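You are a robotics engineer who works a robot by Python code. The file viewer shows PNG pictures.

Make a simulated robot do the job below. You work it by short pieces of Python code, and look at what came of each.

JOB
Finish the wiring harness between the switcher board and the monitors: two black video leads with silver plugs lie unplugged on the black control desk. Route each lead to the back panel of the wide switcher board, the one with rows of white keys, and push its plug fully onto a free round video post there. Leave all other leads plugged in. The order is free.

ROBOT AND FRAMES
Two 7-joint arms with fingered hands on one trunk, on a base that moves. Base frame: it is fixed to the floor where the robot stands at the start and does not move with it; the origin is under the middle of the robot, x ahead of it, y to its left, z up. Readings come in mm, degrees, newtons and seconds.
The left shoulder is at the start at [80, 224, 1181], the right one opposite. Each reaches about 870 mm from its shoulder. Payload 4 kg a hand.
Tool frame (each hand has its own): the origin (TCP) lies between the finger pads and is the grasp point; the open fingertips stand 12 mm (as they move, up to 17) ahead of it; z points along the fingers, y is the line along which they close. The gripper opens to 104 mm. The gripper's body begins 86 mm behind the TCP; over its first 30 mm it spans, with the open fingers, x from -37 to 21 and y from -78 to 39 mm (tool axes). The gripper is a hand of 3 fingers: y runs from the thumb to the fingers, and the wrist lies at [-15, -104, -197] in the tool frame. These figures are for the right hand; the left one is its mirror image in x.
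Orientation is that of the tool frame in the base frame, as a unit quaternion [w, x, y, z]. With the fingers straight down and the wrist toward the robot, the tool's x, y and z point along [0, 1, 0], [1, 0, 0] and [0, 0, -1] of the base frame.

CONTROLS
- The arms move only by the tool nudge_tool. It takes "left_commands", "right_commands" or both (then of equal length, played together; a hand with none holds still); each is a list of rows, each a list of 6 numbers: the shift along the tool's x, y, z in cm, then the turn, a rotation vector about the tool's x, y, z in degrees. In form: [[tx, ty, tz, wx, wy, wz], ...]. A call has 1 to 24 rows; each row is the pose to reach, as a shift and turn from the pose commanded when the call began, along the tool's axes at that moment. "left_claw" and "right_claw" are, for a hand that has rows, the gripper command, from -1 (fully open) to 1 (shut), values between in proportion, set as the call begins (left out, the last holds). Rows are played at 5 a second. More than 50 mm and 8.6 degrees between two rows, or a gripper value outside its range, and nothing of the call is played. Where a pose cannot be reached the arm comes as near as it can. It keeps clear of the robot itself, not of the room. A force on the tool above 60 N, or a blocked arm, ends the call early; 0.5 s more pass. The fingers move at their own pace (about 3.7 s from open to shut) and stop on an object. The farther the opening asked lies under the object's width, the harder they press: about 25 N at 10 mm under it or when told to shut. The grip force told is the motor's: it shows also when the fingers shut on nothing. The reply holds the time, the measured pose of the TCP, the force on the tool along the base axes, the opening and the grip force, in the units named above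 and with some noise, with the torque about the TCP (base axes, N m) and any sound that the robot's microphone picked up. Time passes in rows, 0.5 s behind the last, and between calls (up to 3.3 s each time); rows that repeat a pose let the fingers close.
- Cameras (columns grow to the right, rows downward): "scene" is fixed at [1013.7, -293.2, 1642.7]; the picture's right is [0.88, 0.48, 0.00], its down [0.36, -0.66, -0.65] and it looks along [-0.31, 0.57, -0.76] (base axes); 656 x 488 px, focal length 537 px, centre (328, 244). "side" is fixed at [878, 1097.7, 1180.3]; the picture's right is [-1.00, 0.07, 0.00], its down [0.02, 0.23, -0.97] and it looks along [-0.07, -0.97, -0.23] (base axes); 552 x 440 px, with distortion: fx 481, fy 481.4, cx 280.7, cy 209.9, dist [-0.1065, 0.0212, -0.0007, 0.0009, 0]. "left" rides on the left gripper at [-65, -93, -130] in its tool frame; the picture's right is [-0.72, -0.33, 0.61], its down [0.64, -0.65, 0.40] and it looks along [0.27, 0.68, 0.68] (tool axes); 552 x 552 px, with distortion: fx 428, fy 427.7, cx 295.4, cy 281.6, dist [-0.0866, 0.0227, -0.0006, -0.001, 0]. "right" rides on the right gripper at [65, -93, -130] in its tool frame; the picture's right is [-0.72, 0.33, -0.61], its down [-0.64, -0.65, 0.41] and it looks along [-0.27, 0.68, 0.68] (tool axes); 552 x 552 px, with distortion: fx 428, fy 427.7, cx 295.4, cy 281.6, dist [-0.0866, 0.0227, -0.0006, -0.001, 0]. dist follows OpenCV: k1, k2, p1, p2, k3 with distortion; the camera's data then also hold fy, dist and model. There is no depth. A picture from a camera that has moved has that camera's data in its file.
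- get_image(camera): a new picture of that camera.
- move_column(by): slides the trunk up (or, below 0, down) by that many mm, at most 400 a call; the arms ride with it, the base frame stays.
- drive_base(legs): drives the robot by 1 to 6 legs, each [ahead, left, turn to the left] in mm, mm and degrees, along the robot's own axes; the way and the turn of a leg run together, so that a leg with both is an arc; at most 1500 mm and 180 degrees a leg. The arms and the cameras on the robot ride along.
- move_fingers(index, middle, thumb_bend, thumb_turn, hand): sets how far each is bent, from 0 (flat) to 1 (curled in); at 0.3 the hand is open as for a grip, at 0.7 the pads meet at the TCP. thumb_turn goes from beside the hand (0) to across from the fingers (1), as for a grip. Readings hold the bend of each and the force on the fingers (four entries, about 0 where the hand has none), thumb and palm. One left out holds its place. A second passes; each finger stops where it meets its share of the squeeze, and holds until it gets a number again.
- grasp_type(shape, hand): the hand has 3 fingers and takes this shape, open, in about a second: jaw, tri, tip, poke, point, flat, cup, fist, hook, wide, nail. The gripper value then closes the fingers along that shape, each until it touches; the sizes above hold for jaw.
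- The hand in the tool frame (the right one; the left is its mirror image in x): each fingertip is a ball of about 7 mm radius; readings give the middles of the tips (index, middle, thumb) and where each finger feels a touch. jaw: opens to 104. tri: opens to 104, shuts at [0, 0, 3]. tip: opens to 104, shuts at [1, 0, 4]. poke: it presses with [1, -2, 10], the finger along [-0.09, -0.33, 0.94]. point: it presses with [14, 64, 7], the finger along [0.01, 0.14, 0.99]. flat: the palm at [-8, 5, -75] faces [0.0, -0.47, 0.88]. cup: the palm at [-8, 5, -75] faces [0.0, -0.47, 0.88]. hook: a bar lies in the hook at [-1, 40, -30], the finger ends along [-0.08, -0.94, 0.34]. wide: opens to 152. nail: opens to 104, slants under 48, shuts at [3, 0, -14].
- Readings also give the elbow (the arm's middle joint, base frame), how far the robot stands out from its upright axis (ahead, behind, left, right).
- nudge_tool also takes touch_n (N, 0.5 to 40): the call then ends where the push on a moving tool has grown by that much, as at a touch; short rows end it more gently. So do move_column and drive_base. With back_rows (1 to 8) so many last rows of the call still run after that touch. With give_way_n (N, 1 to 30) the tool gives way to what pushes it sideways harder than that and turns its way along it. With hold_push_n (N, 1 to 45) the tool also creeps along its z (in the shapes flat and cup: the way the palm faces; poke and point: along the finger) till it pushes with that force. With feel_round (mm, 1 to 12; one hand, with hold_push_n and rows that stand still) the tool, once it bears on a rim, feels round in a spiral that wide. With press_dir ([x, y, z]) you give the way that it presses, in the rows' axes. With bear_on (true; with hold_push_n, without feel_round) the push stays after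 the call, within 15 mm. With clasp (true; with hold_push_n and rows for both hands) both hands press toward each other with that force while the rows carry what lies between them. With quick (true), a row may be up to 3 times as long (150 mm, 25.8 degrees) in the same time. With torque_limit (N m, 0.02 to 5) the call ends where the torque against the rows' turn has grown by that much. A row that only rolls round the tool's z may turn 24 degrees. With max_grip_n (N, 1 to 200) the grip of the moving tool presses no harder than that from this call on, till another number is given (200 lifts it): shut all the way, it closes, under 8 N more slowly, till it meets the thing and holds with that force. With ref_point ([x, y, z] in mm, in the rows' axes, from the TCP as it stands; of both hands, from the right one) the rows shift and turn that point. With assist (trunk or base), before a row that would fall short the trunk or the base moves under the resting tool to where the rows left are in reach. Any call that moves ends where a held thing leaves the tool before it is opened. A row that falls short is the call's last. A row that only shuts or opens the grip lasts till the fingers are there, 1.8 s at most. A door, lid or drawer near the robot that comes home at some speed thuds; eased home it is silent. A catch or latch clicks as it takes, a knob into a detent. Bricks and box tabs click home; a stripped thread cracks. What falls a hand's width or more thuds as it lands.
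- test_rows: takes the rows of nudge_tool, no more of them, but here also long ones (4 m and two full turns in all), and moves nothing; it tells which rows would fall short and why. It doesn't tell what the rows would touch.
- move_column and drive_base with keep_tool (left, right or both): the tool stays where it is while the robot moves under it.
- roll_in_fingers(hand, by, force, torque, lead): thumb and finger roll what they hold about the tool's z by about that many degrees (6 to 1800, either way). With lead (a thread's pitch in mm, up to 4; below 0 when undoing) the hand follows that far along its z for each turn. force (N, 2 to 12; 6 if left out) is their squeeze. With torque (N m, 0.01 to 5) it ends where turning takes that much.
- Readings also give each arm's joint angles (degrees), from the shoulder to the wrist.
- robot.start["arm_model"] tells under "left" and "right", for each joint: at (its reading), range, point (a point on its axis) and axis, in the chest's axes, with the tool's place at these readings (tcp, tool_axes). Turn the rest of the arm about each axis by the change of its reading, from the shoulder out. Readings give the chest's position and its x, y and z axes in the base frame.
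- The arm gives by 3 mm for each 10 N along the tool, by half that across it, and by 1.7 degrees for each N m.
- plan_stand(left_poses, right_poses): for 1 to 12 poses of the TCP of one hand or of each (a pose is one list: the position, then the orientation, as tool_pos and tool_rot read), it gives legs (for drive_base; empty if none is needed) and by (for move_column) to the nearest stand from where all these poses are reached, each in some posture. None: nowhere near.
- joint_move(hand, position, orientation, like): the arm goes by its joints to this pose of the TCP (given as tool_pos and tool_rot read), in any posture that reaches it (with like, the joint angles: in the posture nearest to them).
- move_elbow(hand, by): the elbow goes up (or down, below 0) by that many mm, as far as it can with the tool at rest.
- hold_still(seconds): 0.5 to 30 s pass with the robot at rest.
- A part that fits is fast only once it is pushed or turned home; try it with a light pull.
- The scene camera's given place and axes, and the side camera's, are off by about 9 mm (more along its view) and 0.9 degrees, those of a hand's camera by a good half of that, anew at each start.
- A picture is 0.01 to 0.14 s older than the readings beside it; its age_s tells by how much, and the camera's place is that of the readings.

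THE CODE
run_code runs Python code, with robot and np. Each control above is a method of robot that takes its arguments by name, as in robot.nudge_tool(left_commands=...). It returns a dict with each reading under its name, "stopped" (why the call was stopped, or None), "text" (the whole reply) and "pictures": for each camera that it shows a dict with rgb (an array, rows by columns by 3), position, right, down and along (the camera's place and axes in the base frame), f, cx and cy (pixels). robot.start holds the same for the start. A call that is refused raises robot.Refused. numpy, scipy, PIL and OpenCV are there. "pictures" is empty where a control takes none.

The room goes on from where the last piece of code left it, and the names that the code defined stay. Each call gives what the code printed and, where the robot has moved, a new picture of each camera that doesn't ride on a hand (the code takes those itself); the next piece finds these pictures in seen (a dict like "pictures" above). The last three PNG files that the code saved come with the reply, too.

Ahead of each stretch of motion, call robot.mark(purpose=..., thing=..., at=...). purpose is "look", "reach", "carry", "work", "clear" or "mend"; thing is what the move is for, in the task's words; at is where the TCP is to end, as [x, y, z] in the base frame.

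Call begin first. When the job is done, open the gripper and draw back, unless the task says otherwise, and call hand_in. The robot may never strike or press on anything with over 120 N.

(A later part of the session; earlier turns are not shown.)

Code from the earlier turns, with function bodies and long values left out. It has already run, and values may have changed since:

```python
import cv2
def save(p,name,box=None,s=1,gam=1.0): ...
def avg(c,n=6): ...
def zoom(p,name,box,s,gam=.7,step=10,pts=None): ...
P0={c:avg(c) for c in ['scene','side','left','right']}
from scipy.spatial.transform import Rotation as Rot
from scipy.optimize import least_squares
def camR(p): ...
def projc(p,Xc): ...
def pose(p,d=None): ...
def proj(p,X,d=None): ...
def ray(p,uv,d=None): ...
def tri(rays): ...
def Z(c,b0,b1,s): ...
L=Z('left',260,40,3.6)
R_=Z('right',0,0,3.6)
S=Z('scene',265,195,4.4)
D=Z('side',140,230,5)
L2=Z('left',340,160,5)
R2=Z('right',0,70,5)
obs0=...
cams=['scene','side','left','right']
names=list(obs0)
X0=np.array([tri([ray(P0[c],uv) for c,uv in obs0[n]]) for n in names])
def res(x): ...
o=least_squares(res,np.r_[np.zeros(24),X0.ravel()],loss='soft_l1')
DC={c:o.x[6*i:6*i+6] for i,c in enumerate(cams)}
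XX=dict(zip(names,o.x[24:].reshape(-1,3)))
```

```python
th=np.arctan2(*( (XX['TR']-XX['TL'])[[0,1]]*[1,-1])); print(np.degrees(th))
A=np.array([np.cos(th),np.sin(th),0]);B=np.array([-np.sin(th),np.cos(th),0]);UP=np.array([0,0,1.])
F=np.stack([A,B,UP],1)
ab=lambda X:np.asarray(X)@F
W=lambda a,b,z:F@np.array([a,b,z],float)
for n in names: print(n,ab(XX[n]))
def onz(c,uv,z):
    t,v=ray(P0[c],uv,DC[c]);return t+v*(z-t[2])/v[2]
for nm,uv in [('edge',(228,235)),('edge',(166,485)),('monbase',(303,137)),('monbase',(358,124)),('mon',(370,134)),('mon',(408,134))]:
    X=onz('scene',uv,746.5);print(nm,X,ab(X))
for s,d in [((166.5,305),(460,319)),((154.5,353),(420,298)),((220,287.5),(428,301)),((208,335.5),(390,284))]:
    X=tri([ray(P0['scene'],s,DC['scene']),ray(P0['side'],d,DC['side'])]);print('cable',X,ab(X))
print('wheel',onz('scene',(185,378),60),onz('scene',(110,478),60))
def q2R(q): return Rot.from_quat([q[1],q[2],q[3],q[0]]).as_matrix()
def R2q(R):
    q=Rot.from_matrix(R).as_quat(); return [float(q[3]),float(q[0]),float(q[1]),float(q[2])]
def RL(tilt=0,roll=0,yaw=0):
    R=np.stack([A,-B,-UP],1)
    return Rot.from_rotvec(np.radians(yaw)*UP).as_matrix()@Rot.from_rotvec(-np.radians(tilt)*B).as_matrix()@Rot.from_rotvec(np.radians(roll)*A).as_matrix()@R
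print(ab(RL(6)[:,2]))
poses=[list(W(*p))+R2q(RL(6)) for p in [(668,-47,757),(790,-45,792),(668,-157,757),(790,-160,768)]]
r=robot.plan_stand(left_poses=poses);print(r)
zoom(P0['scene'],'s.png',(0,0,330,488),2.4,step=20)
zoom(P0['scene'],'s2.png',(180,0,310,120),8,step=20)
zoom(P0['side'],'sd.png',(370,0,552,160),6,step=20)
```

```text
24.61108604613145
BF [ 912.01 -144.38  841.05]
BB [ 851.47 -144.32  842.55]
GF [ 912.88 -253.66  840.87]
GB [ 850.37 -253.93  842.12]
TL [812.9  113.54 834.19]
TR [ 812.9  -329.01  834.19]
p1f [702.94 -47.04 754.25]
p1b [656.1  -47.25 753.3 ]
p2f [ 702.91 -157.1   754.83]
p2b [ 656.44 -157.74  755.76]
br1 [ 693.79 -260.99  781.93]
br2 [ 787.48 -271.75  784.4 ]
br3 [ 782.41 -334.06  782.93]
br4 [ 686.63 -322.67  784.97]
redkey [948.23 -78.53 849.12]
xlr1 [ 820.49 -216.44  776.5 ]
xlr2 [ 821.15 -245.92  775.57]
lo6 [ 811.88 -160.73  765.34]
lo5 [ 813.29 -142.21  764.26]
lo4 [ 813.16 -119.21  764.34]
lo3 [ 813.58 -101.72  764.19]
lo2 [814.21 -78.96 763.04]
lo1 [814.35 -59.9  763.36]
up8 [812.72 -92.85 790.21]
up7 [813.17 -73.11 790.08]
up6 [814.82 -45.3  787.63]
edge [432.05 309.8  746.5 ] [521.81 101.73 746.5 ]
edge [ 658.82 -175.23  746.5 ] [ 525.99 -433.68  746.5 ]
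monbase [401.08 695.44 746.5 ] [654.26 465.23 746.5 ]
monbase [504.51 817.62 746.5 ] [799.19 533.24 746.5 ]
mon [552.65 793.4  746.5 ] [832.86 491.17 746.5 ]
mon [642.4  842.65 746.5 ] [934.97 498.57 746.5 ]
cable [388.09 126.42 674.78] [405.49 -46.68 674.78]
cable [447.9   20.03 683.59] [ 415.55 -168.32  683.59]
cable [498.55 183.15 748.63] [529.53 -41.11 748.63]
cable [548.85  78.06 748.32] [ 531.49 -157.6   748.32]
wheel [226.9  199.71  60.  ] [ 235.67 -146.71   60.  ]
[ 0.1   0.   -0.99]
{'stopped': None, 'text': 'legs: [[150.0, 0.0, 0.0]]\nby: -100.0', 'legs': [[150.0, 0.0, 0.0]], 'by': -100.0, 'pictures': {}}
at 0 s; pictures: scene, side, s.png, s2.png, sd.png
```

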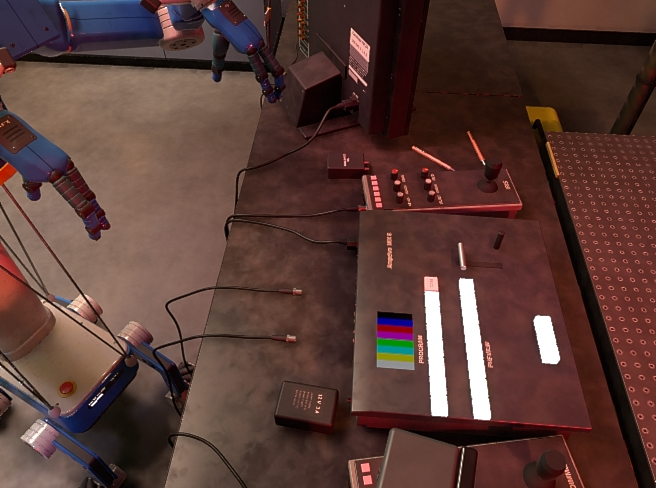

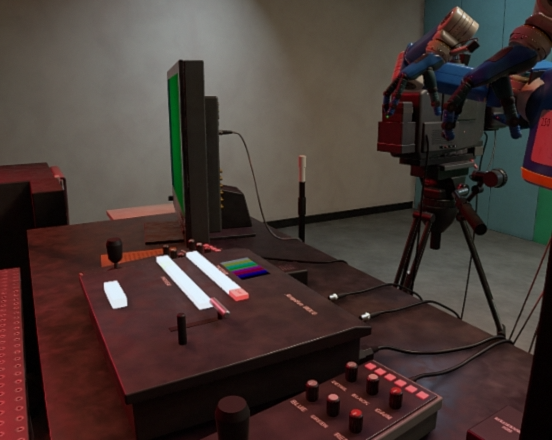

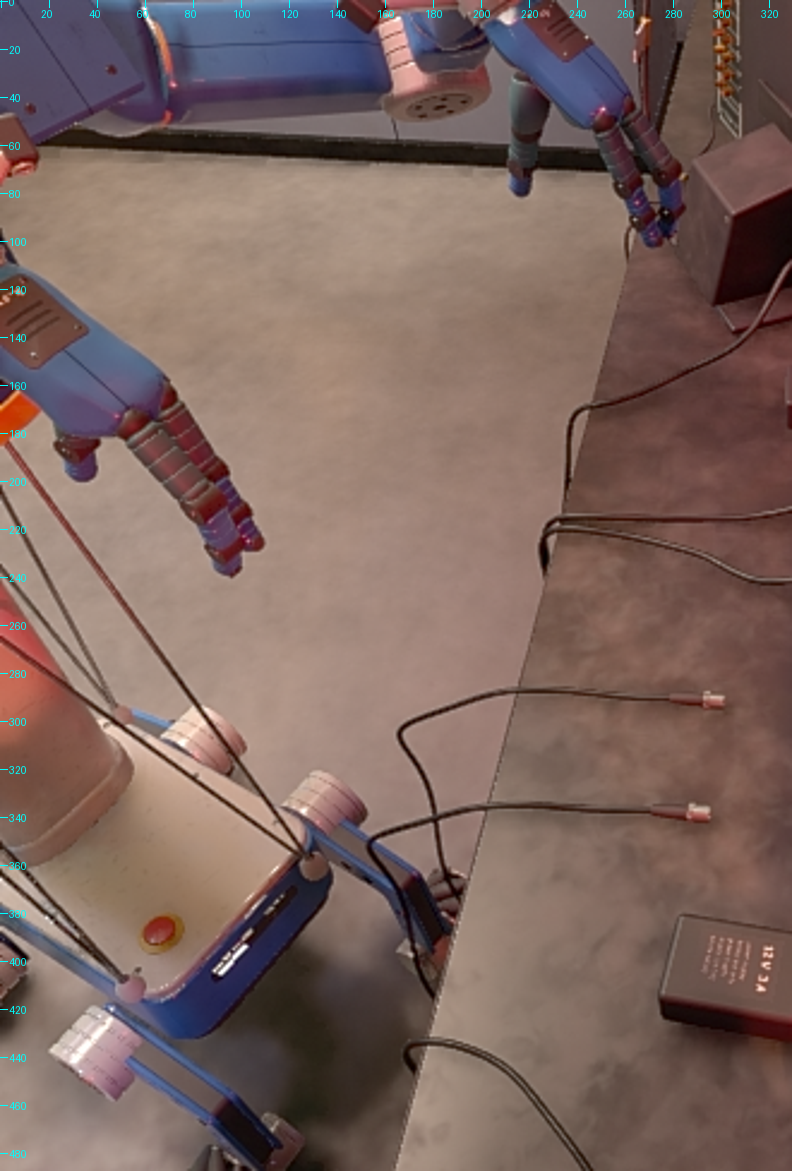

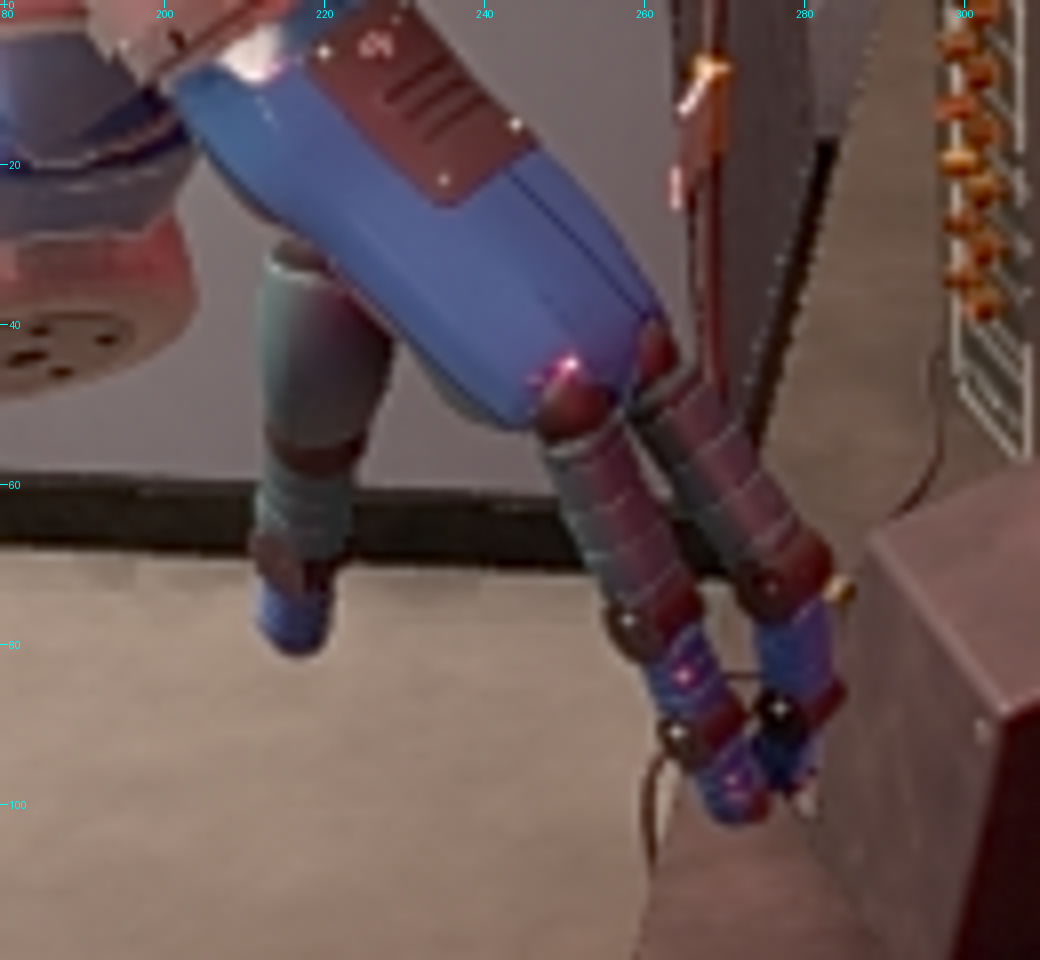

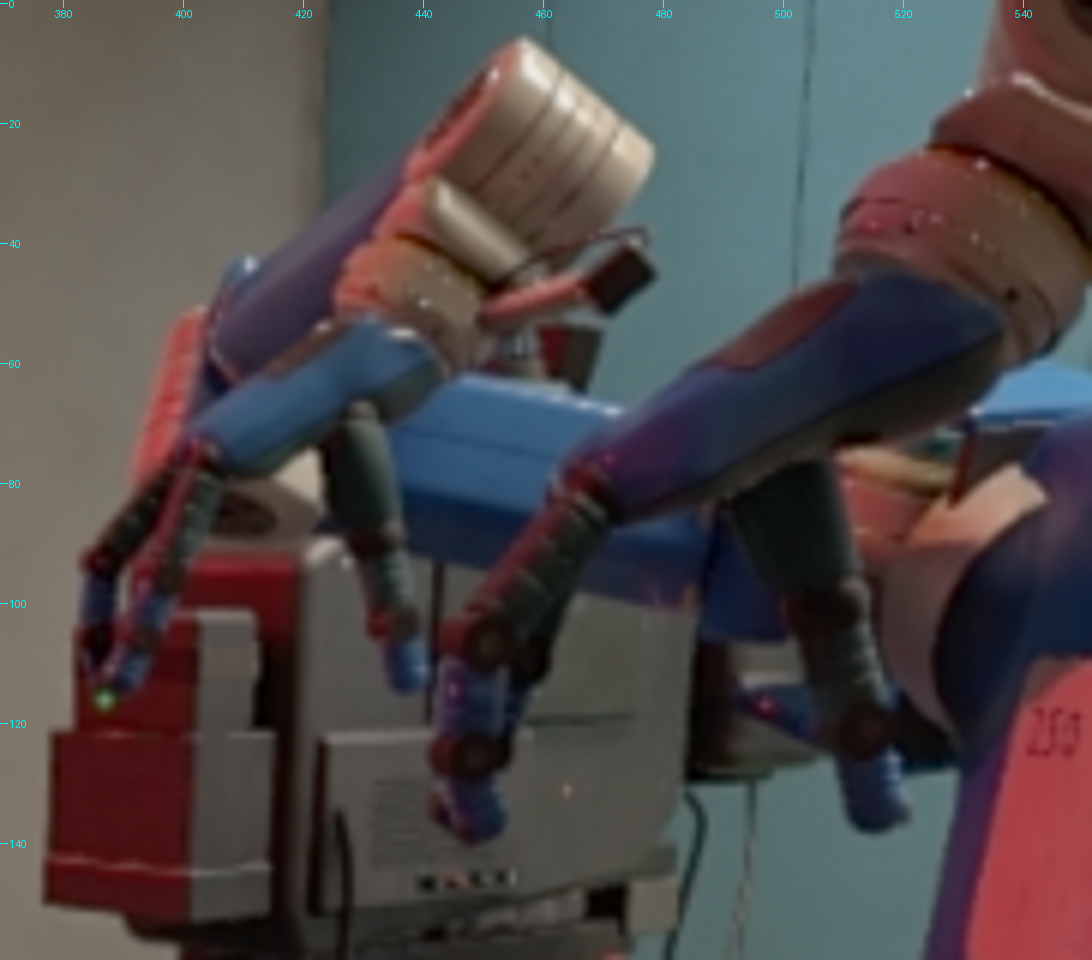

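```python
def onb(p,uv,b,d=None):
    t,v=ray(p,uv,d);return t+v*(b-t@B)/(v@B)
def ona(p,uv,a,d=None):
    t,v=ray(p,uv,d);return t+v*(a-t@A)/(v@A)
def onzz(p,uv,z,d=None):
    t,v=ray(p,uv,d);return t+v*(z-t[2])/v[2]
for uv in [(0,690),(400,732)]: print('floorline',ab(onz('right',np.array(uv)/1.6,0)))
for uv in [(0,572),(480,668),(0,632),(400,700)]: print('edge',ab(onz('right',np.array(uv)/1.6,746)))
for uv,b in [((175,715),-47),((130,883),-47),((215,720),-157),((180,883),-157)]: print('lead',ab(onb(P0['right'],np.array(uv)/1.6,b,DC['right'])))
AM=robot.start['arm_model']
def fk(q,h='left'):
    m=AM[h];R=np.eye(3);t=np.zeros(3);pts=[]
    for i in range(7):
        p=np.array(m['point'][i]);ax=np.array(m['axis'][i]);pts.append(R@p+t)
        Ri=Rot.from_rotvec(ax*np.radians(q[i]-m['at'][i])).as_matrix()
        t=t+R@(p-Ri@p);R=R@Ri
    return R@np.array(m['tcp'])+t,R@np.array(m['tool_axes']).T,pts
def ik(p,R,q0,h='left'):
    lo,hi=np.array(AM[h]['range']).T
    def f(q):
        pp,RR,_=fk(q,h);return np.r_[pp-p,300*Rot.from_matrix(RR@R.T).as_rotvec(),.01*(q-q0)]
    o=least_squares(f,np.clip(q0,lo+.1,hi-.1),bounds=(lo,hi));return o.x,np.linalg.norm(o.fun[:6])
for dx,dz in [(60,-170),(80,-150),(100,-150),(100,-180),(120,-120)]:
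    ch=np.array([3.3+dx,1.2,1177.6+dz]);q=np.array(AM['left']['at']);print(dx,dz)
    for p in [(668,-47,860),(668,-47,757),(790,-45,792),(668,-157,757),(790,-160,768)]:
        q,e=ik(W(*p)-ch,RL(6),q);print('  ',p,q.round(0),round(e,1),(fk(q)[2][3]+ch).round(0))
zoom(P0['right'],'r.png',(0,330,330,552),3.4,step=20,gam=.55)
```

```text
floorline [ 560.64 -202.54    0.  ]
floorline [ 576.28 -931.76    0.  ]
edge [ 521.77 -135.75  746.  ]
edge [ 521.32 -547.34  746.  ]
edge [ 483.09 -147.11  746.  ]
edge [ 480.69 -457.65  746.  ]
lead [ 324.71  -47.   1559.63]
lead [ 383.1   -47.   1578.09]
lead [ 382.06 -157.   1176.76]
lead [ 362.6  -157.   1173.28]
60 -170
   (668, -47, 860) [ 38.  47.  -6. 102.  78. -94. -31.] 0.0 [340. 433. 870.]
   (668, -47, 757) [ 28.  44.  -9. 101.  72. -85. -39.] 0.0 [302. 429. 824.]
   (790, -45, 792) [ 48.  42. -11.  67.  73. -87. -56.] 0.0 [384. 397. 888.]
   (668, -157, 757) [ 39.  33. -18.  93.  62. -83. -33.] 0.0 [363. 363. 824.]
   (790, -160, 768) [ 57.  30. -16.  56.  66. -80. -54.] 0.0 [427. 324. 895.]
80 -150
   (668, -47, 860) [ 33.  48.  -5. 107.  78. -92. -31.] 0.0 [339. 442. 877.]
   (668, -47, 757) [ 23.  45.  -9. 105.  71. -83. -39.] 0.0 [300. 435. 834.]
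   (790, -45, 792) [ 43.  43. -10.  73.  74. -85. -54.] 0.0 [384. 408. 890.]
   (668, -157, 757) [ 35.  33. -18.  97.  61. -82. -32.] 0.0 [364. 370. 830.]
   (790, -160, 768) [ 51.  31. -17.  63.  66. -79. -51.] 0.0 [430. 337. 891.]
100 -150
   (668, -47, 860) [ 31.  49.  -3. 111.  79. -93. -29.] 0.0 [345. 450. 873.]
   (668, -47, 757) [ 20.  46.  -8. 109.  72. -83. -37.] 0.0 [305. 442. 831.]
   (790, -45, 792) [ 39.  44.  -9.  79.  75. -86. -51.] 0.0 [388. 418. 881.]
   (668, -157, 757) [ 32.  34. -18. 102.  61. -83. -30.] 0.0 [372. 378. 823.]
   (790, -160, 768) [ 48.  32. -16.  70.  66. -80. -48.] 0.0 [436. 349. 878.]
100 -180
   (668, -47, 860) [ 34.  50.  -2. 111.  81. -96. -27.] 0.0 [359. 448. 856.]
   (668, -47, 757) [ 23.  46.  -6. 110.  73. -86. -35.] 0.0 [316. 443. 810.]
   (790, -45, 792) [ 42.  45.  -8.  80.  75. -89. -49.] 0.0 [396. 419. 862.]
   (668, -157, 757) [ 35.  35. -17. 103.  63. -86. -28.] 0.0 [383. 379. 805.]
   (790, -160, 768) [ 50.  33. -16.  72.  66. -83. -46.] 0.0 [442. 351. 860.]
120 -120
   (668, -47, 860) [ 24.  50.  -3. 115.  78. -89. -29.] 0.0 [338. 457. 888.]
   (668, -47, 757) [ 15.  46.  -8. 111.  70. -79. -38.] 0.0 [298. 446. 850.]
   (790, -45, 792) [ 34.  45.  -9.  84.  75. -83. -51.] 0.0 [385. 426. 893.]
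   (668, -157, 757) [ 27.  34. -19. 105.  59. -80. -30.] 0.0 [368. 382. 837.]
   (790, -160, 768) [ 42.  32. -17.  75.  65. -78. -47.] 0.0 [436. 357. 886.]
at 0 s; pictures: r.png
```

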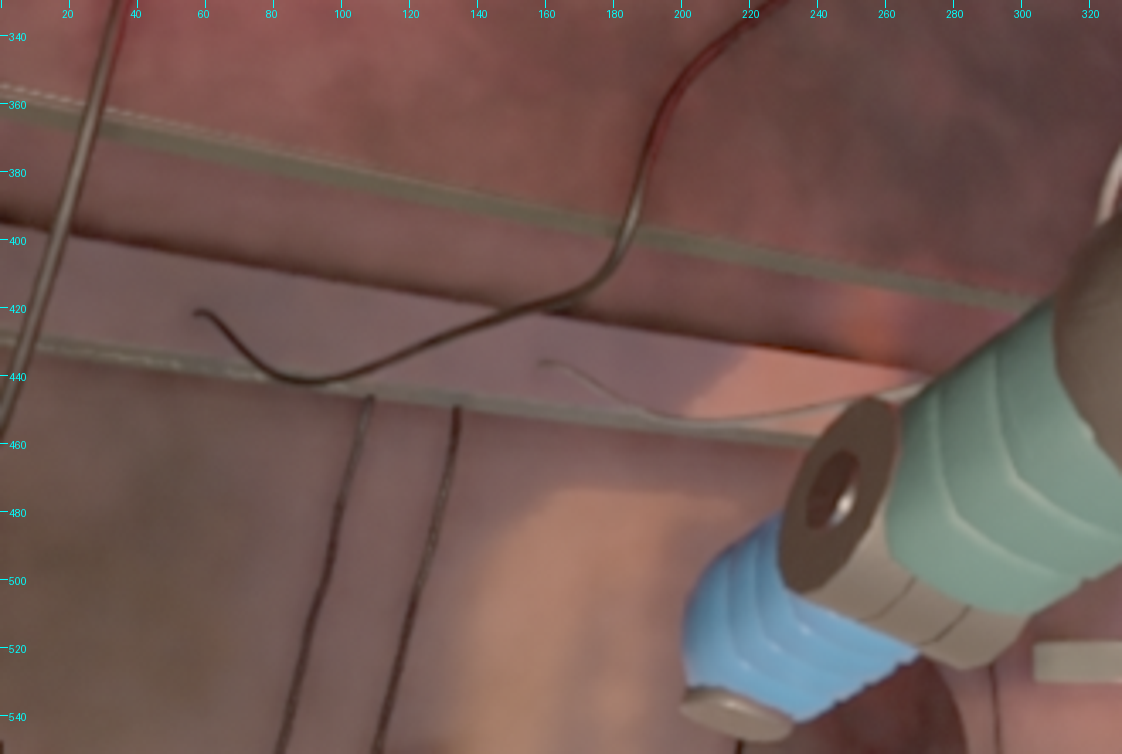

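```python
from scipy.spatial.transform import Slerp
from scipy.interpolate import CubicSpline,PchipInterpolator
ST={}
def upd(r,show=True):
    ST['r']=r;ST['p']=np.array(r['left_tool_pos'],float);ST['R']=q2R(r['left_tool_rot'])
    if show:
        e=Rot.from_matrix(F.T@ST['R']@RL().T@F).as_rotvec(degrees=True)
        print('t',r['time_s'],'stop',r['stopped'],'abz',ab(ST['p']),'rot',e,'F',ab(r['left_force']),'T',ab(r['left_ft_torque']),'open',r['left_opening'],'grip',r['left_grip_force'],'ff',r['left_finger forces'],'tips',r['left_fingertips'])
    return r
def rows_to(poses,p0=None,R0=None):
    p0=ST['p'] if p0 is None else p0;R0=ST['R'] if R0 is None else R0
    return [[float(x) for x in np.r_[R0.T@(p-p0)/10,Rot.from_matrix(R0.T@R).as_rotvec(degrees=True)]] for p,R in poses]
def ease(n):
    s=np.arange(1,n+1)/n;return .35*s+.65*(3*s**2-2*s**3)
def path(pts,R,n):
    pts=np.array([ST['p']]+list(pts));d=np.r_[0,np.cumsum(np.linalg.norm(np.diff(pts,axis=0),axis=1))+1e-6];d/=d[-1]
    f=PchipInterpolator(d,pts@F);sl=Slerp([0,1],Rot.from_matrix([ST['R'],R]))
    return [(F@f(s),sl(min(s,1)).as_matrix()) for s in ease(n)]
SH={}
def shot(name,cs=('left',),n=4):
    SH[name]={c:avg(c,n) for c in cs};SH[name]['p']=ST['p'].copy();SH[name]['R']=ST['R'].copy();SH[name]['r']=ST['r'];return SH[name]
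pre=W(664,-47,815)
robot.mark(purpose='reach',thing='silver plug of the first video lead',at=[float(x) for x in pre])
r=upd(robot.drive_base(legs=[[90,0,0]]));print(r['robot x, y, heading'])
r=upd(robot.move_column(by=-110))
shot('s1',('left','right','scene','side'))
rows=rows_to(path([pre],RL(6),13))
print(robot.test_rows(left_commands=rows)['text'])
```

```text
t 1.5 stop None abz [ 677.43   74.88 1122.4 ] rot [ 0.22  0.45 65.23] F [-0.2  -0.68  0.  ] T [ 0.   -0.04 -0.02] open 103.5 grip 0.2 ff [0.0, 0.0, 0.1, 0.1, 0.0, 0.0] tips [[-7.0, 57.7, 3.1], [10.8, 58.4, 4.9], [0.1, -59.8, 1.8]]
[91.0, 4.4, -0.1]
t 3.5 stop None abz [ 676.41   75.79 1014.2 ] rot [ 0.2   0.33 65.39] F [ 0.43  0.46 -0.8 ] T [-0.02 -0.   -0.02] open 103.5 grip 0.1 ff [0.0, 0.1, 0.0, 0.0, 0.1, 0.0] tips [[-7.0, 57.7, 3.1], [10.8, 58.4, 4.9], [0.1, -59.8, 1.8]]
every row is in reach
left fingertips at the last pose, as now bent (base frame): [[641.0, 178.0, 812.0], [657.0, 184.0, 813.0], [597.0, 287.0, 814.0]]
at 3 s; pictures: scene, side
```

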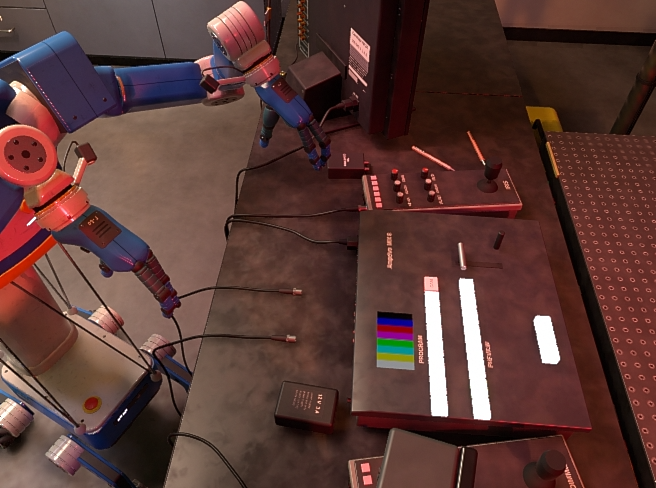

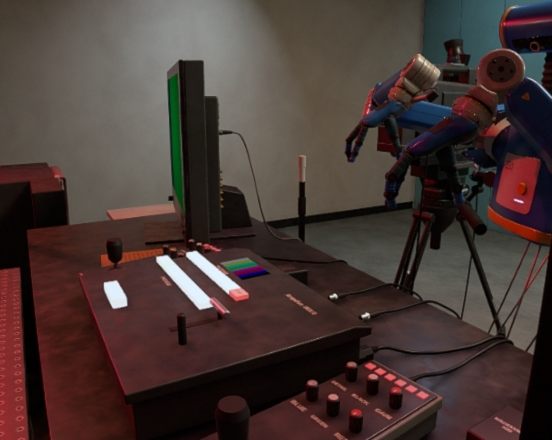

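```python
r=upd(robot.nudge_tool(left_commands=rows,left_claw=0.35))
print(r['text'])
shot('s2',('left','scene','side'))
zoom(SH['s2']['left'],'l.png',(0,0,552,552),2,step=40)
zoom(SH['s1']['left'],'l1.png',(0,0,552,552),2,step=40)
zoom(SH['s1']['right'],'r.png',(0,0,552,552),1.5,step=40)
```

```text
t 7.1 stop None abz [662.89 -45.94 815.5 ] rot [ 0.07 -6.12  0.01] F [ 0.39  0.37 -0.6 ] T [0.   0.01 0.01] open 33.7 grip 0.0 ff [0.0, 0.0, 0.0, 0.1, 0.0, 0.0] tips [[-5.0, 24.0, 4.3], [11.0, 23.3, 3.0], [0.6, -24.7, 3.3]]
time_s: 7.1
left_tool_pos: [621.8, 234.3, 815.5]
left_tool_rot: [-0.012, 0.976, 0.213, 0.052]
left_force: [0.2, 0.5, -0.6]
left_ft_torque: [0.0, 0.01, 0.01]
left_opening: 33.7
left_grip_force: 0.0
left_shape: jaw
left_bend: [0.57, 0.57, 0.57, 1.0]
left_finger forces: [0.0, 0.0, 0.0, 0.1, 0.0, 0.0]
left_fingertips: [[-5.0, 24.0, 4.3], [11.0, 23.3, 3.0], [0.6, -24.7, 3.3]]
left_joint angles: [24.2, 52.4, -12.3, 109.3, 76.7, -78.7, -33.3]
left_elbow: [302.3, 462.5, 902.1]
right_tool_pos: [566.8, -26.3, 1035.6]
right_tool_rot: [0.001, 0.707, 0.707, -0.002]
right_force: [-0.2, 0.5, 0.5]
right_ft_torque: [-0.05, 0.0, -0.04]
right_opening: 103.8
right_grip_force: 0.0
right_shape: jaw
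right_bend: [0.3, 0.3, 0.3, 0.97]
right_finger forces: [0.1, 0.0, 0.0, 0.0, 0.0, 0.0]
right_fingertips: [[5.7, 58.0, 3.7], [-10.3, 58.7, 4.3], [0.2, -59.3, 2.7]]
right_joint angles: [89.9, 47.9, -52.6, 121.9, -108.7, 105.0, -93.6]
right_elbow: [464.0, -352.1, 1148.2]
left joints allow a turn about the tool's z of: [160.0, -100.0]
trunk travel left (down, up): [-483.0, 457.0]
robot x, y, heading: [90.9, 4.4, -0.1]
stands out: [574.0, 345.0, 545.0, 418.0]
chest position: [91.0, 1.8, 1067.2]
chest axes: [[1.0, -0.0018, -0.0024], [0.0018, 1.0, -0.0009], [0.0025, 0.0009, 1.0]]
at 7 s; pictures: scene, side, l.png, l1.png, r.png
```

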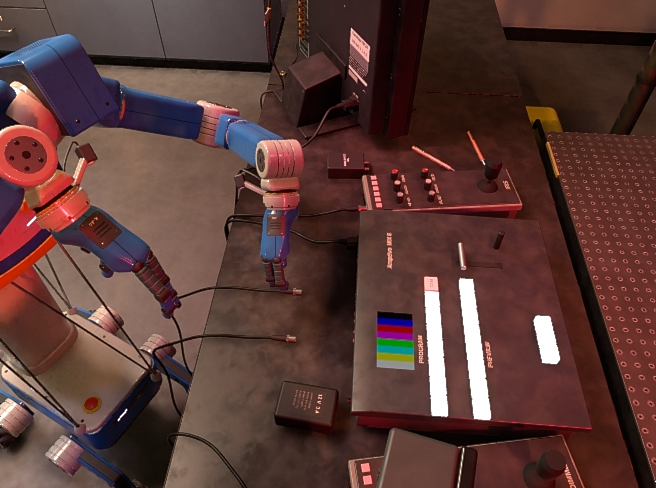

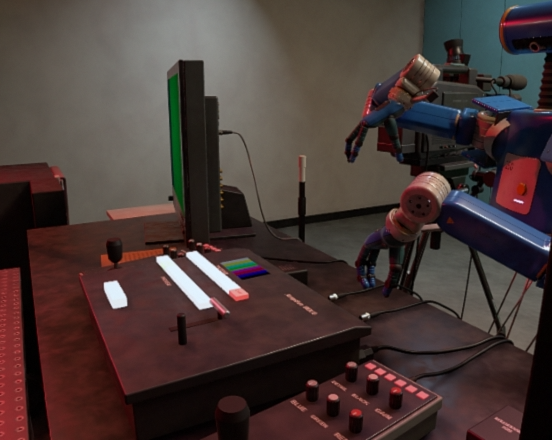

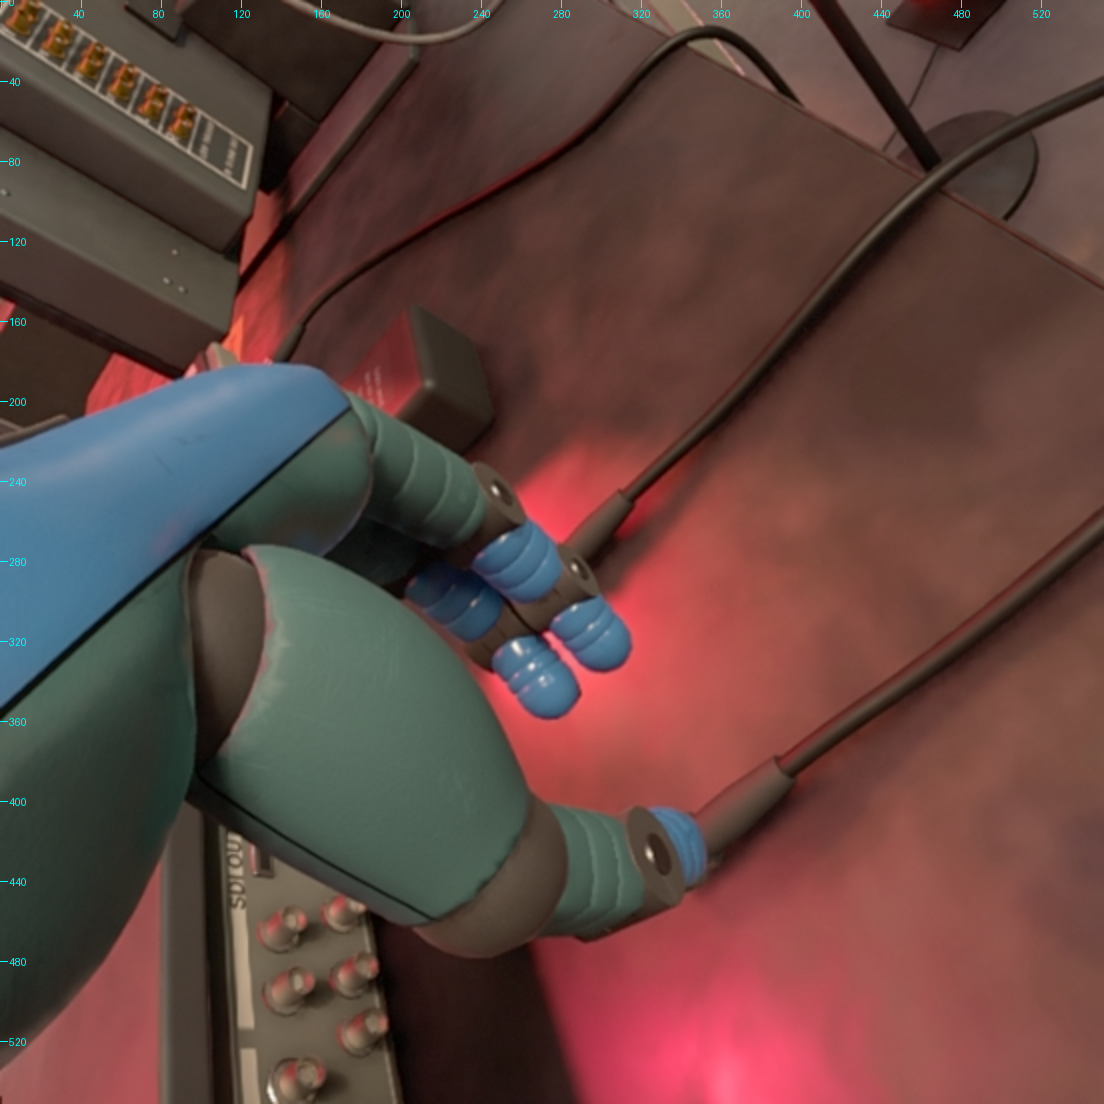

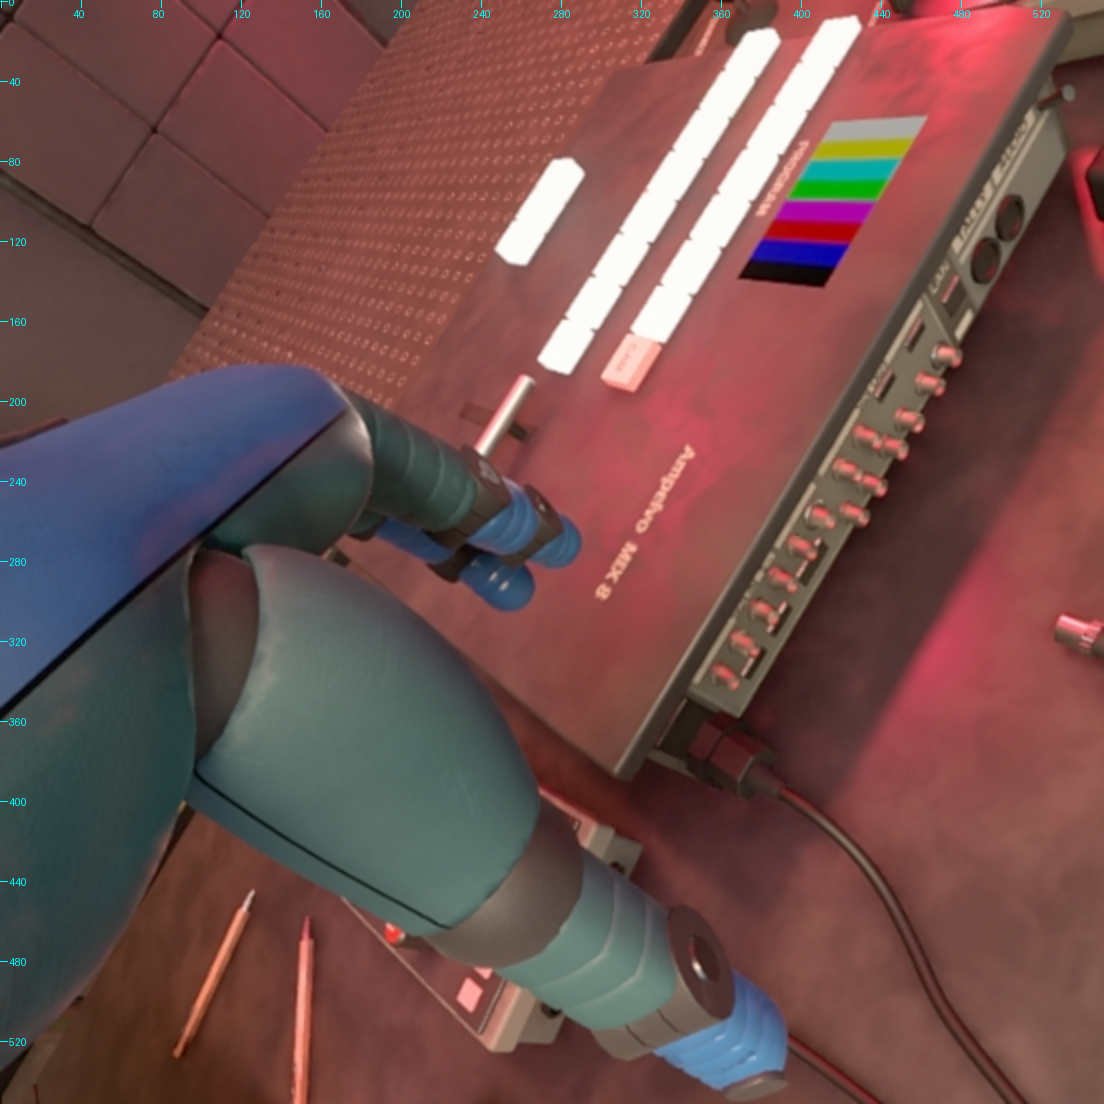

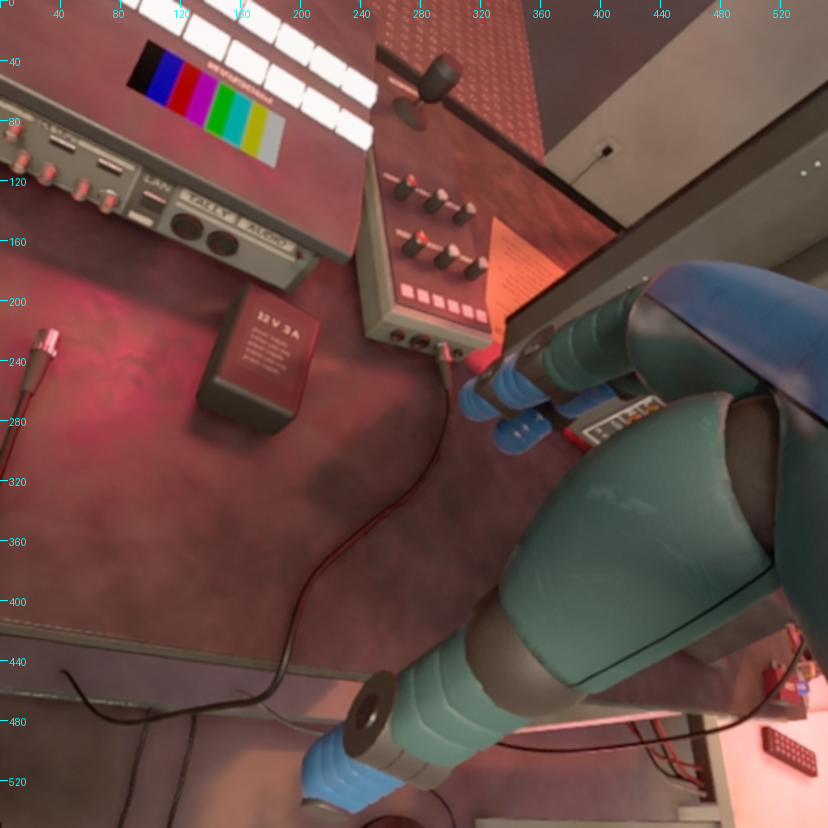

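```python
shot('s2',('left','scene','side','right'),8)
zoom(SH['s2']['left'],'l.png',(70,410,220,552),8,step=10)
zoom(SH['s1']['left'],'l1.png',(340,150,510,360),6,step=10)
zoom(SH['s2']['right'],'r.png',(0,60,170,280),6,step=10)
```

```text
at 7 s; pictures: l.png, l1.png, r.png
```

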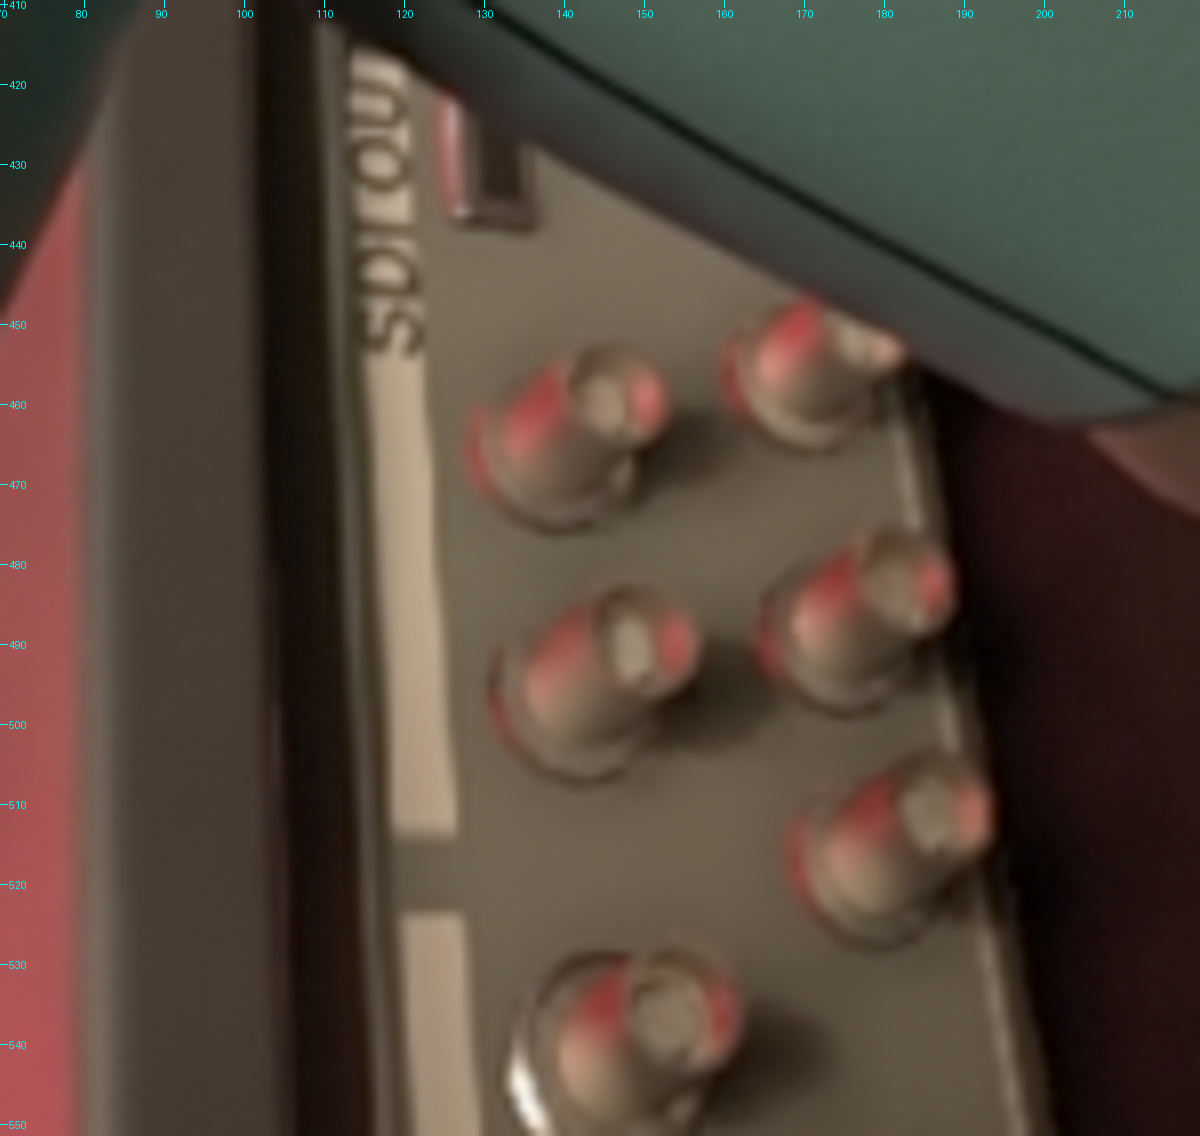

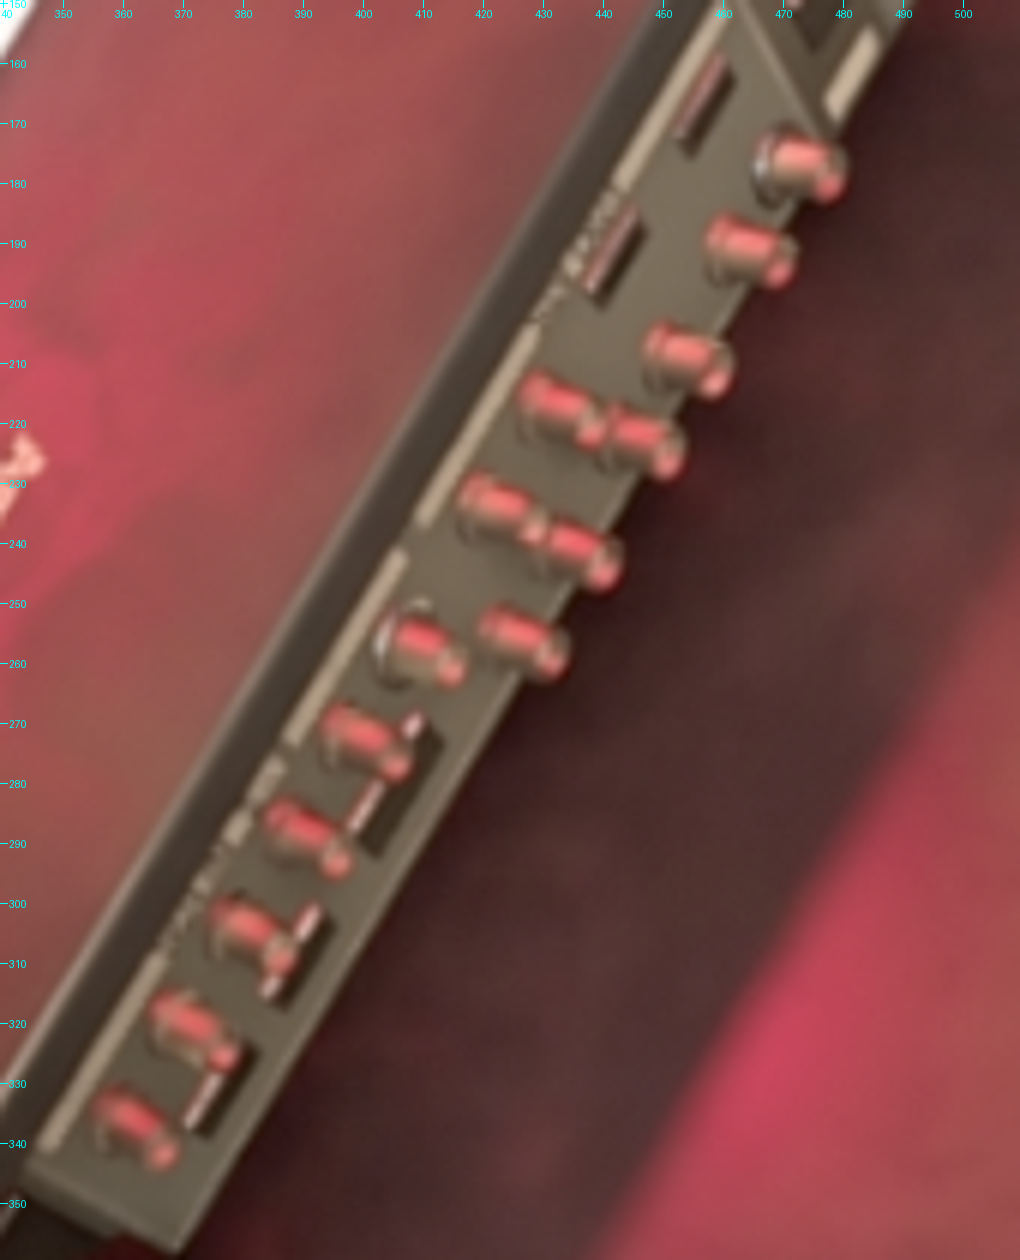

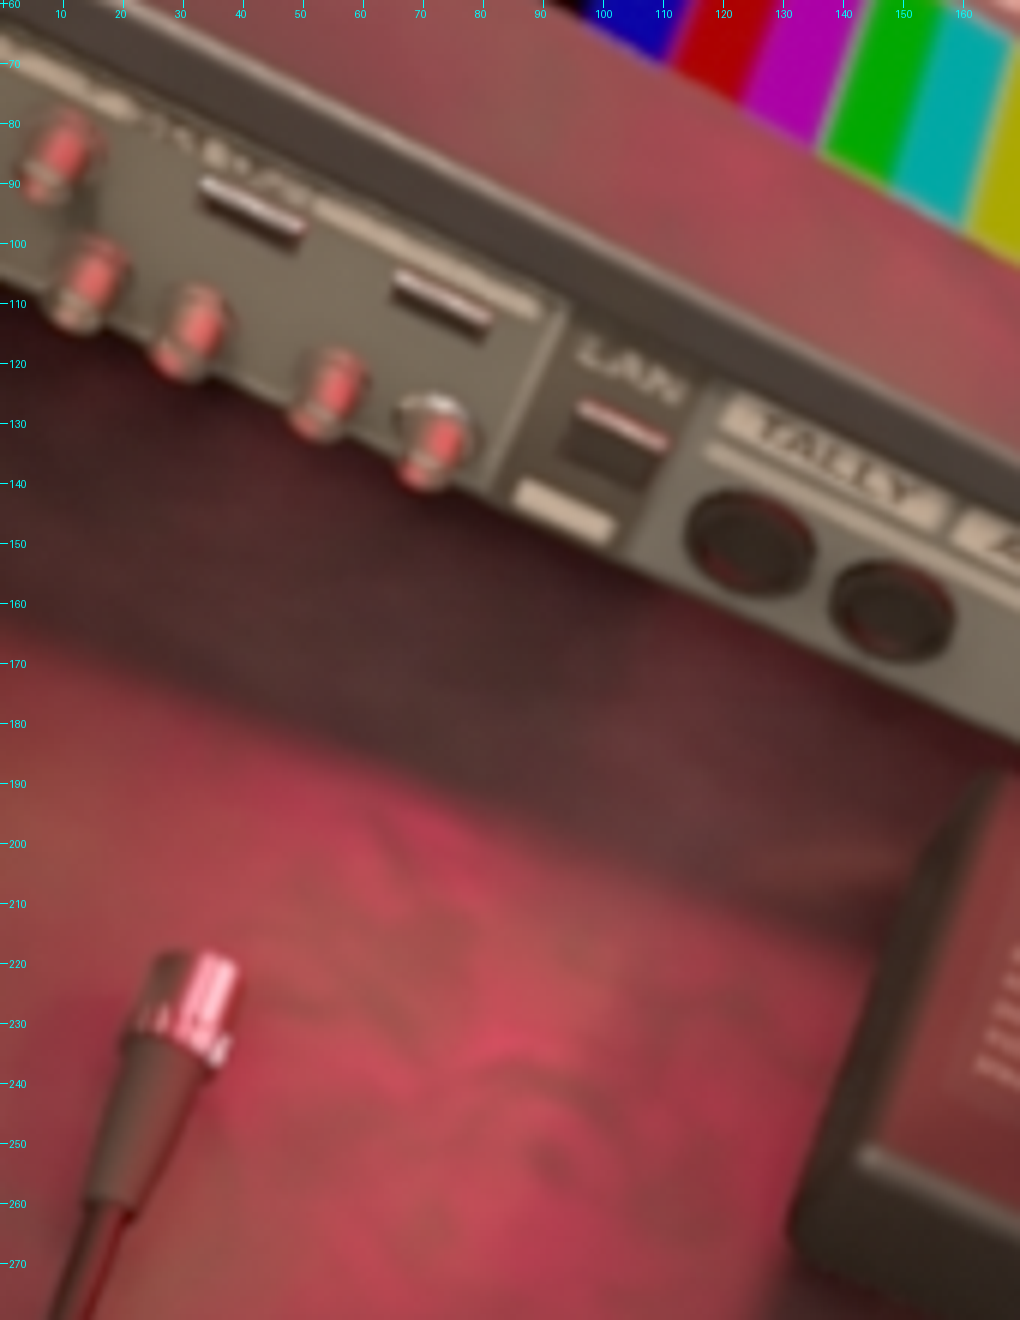

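```python
tips=np.array(ST['r']['left_fingertips'])@ST['R'].T+ST['p']
pts=np.vstack([tips,XX['p1f'],XX['p1b'],XX['p2f'],XX['p2b']])
zoom(SH['s2']['left'],'l.png',(220,230,430,460),5,step=10,pts=proj(SH['s2']['left'],pts,DC['left']))
zoom(SH['s2']['scene'],'s.png',(240,230,330,350),10,step=10,pts=proj(SH['s2']['scene'],pts,DC['scene']))
zoom(SH['s2']['side'],'sd.png',(320,220,430,330),10,step=10,pts=proj(SH['s2']['side'],pts,DC['side']))
```

```text
at 7 s; pictures: l.png, s.png, sd.png
```

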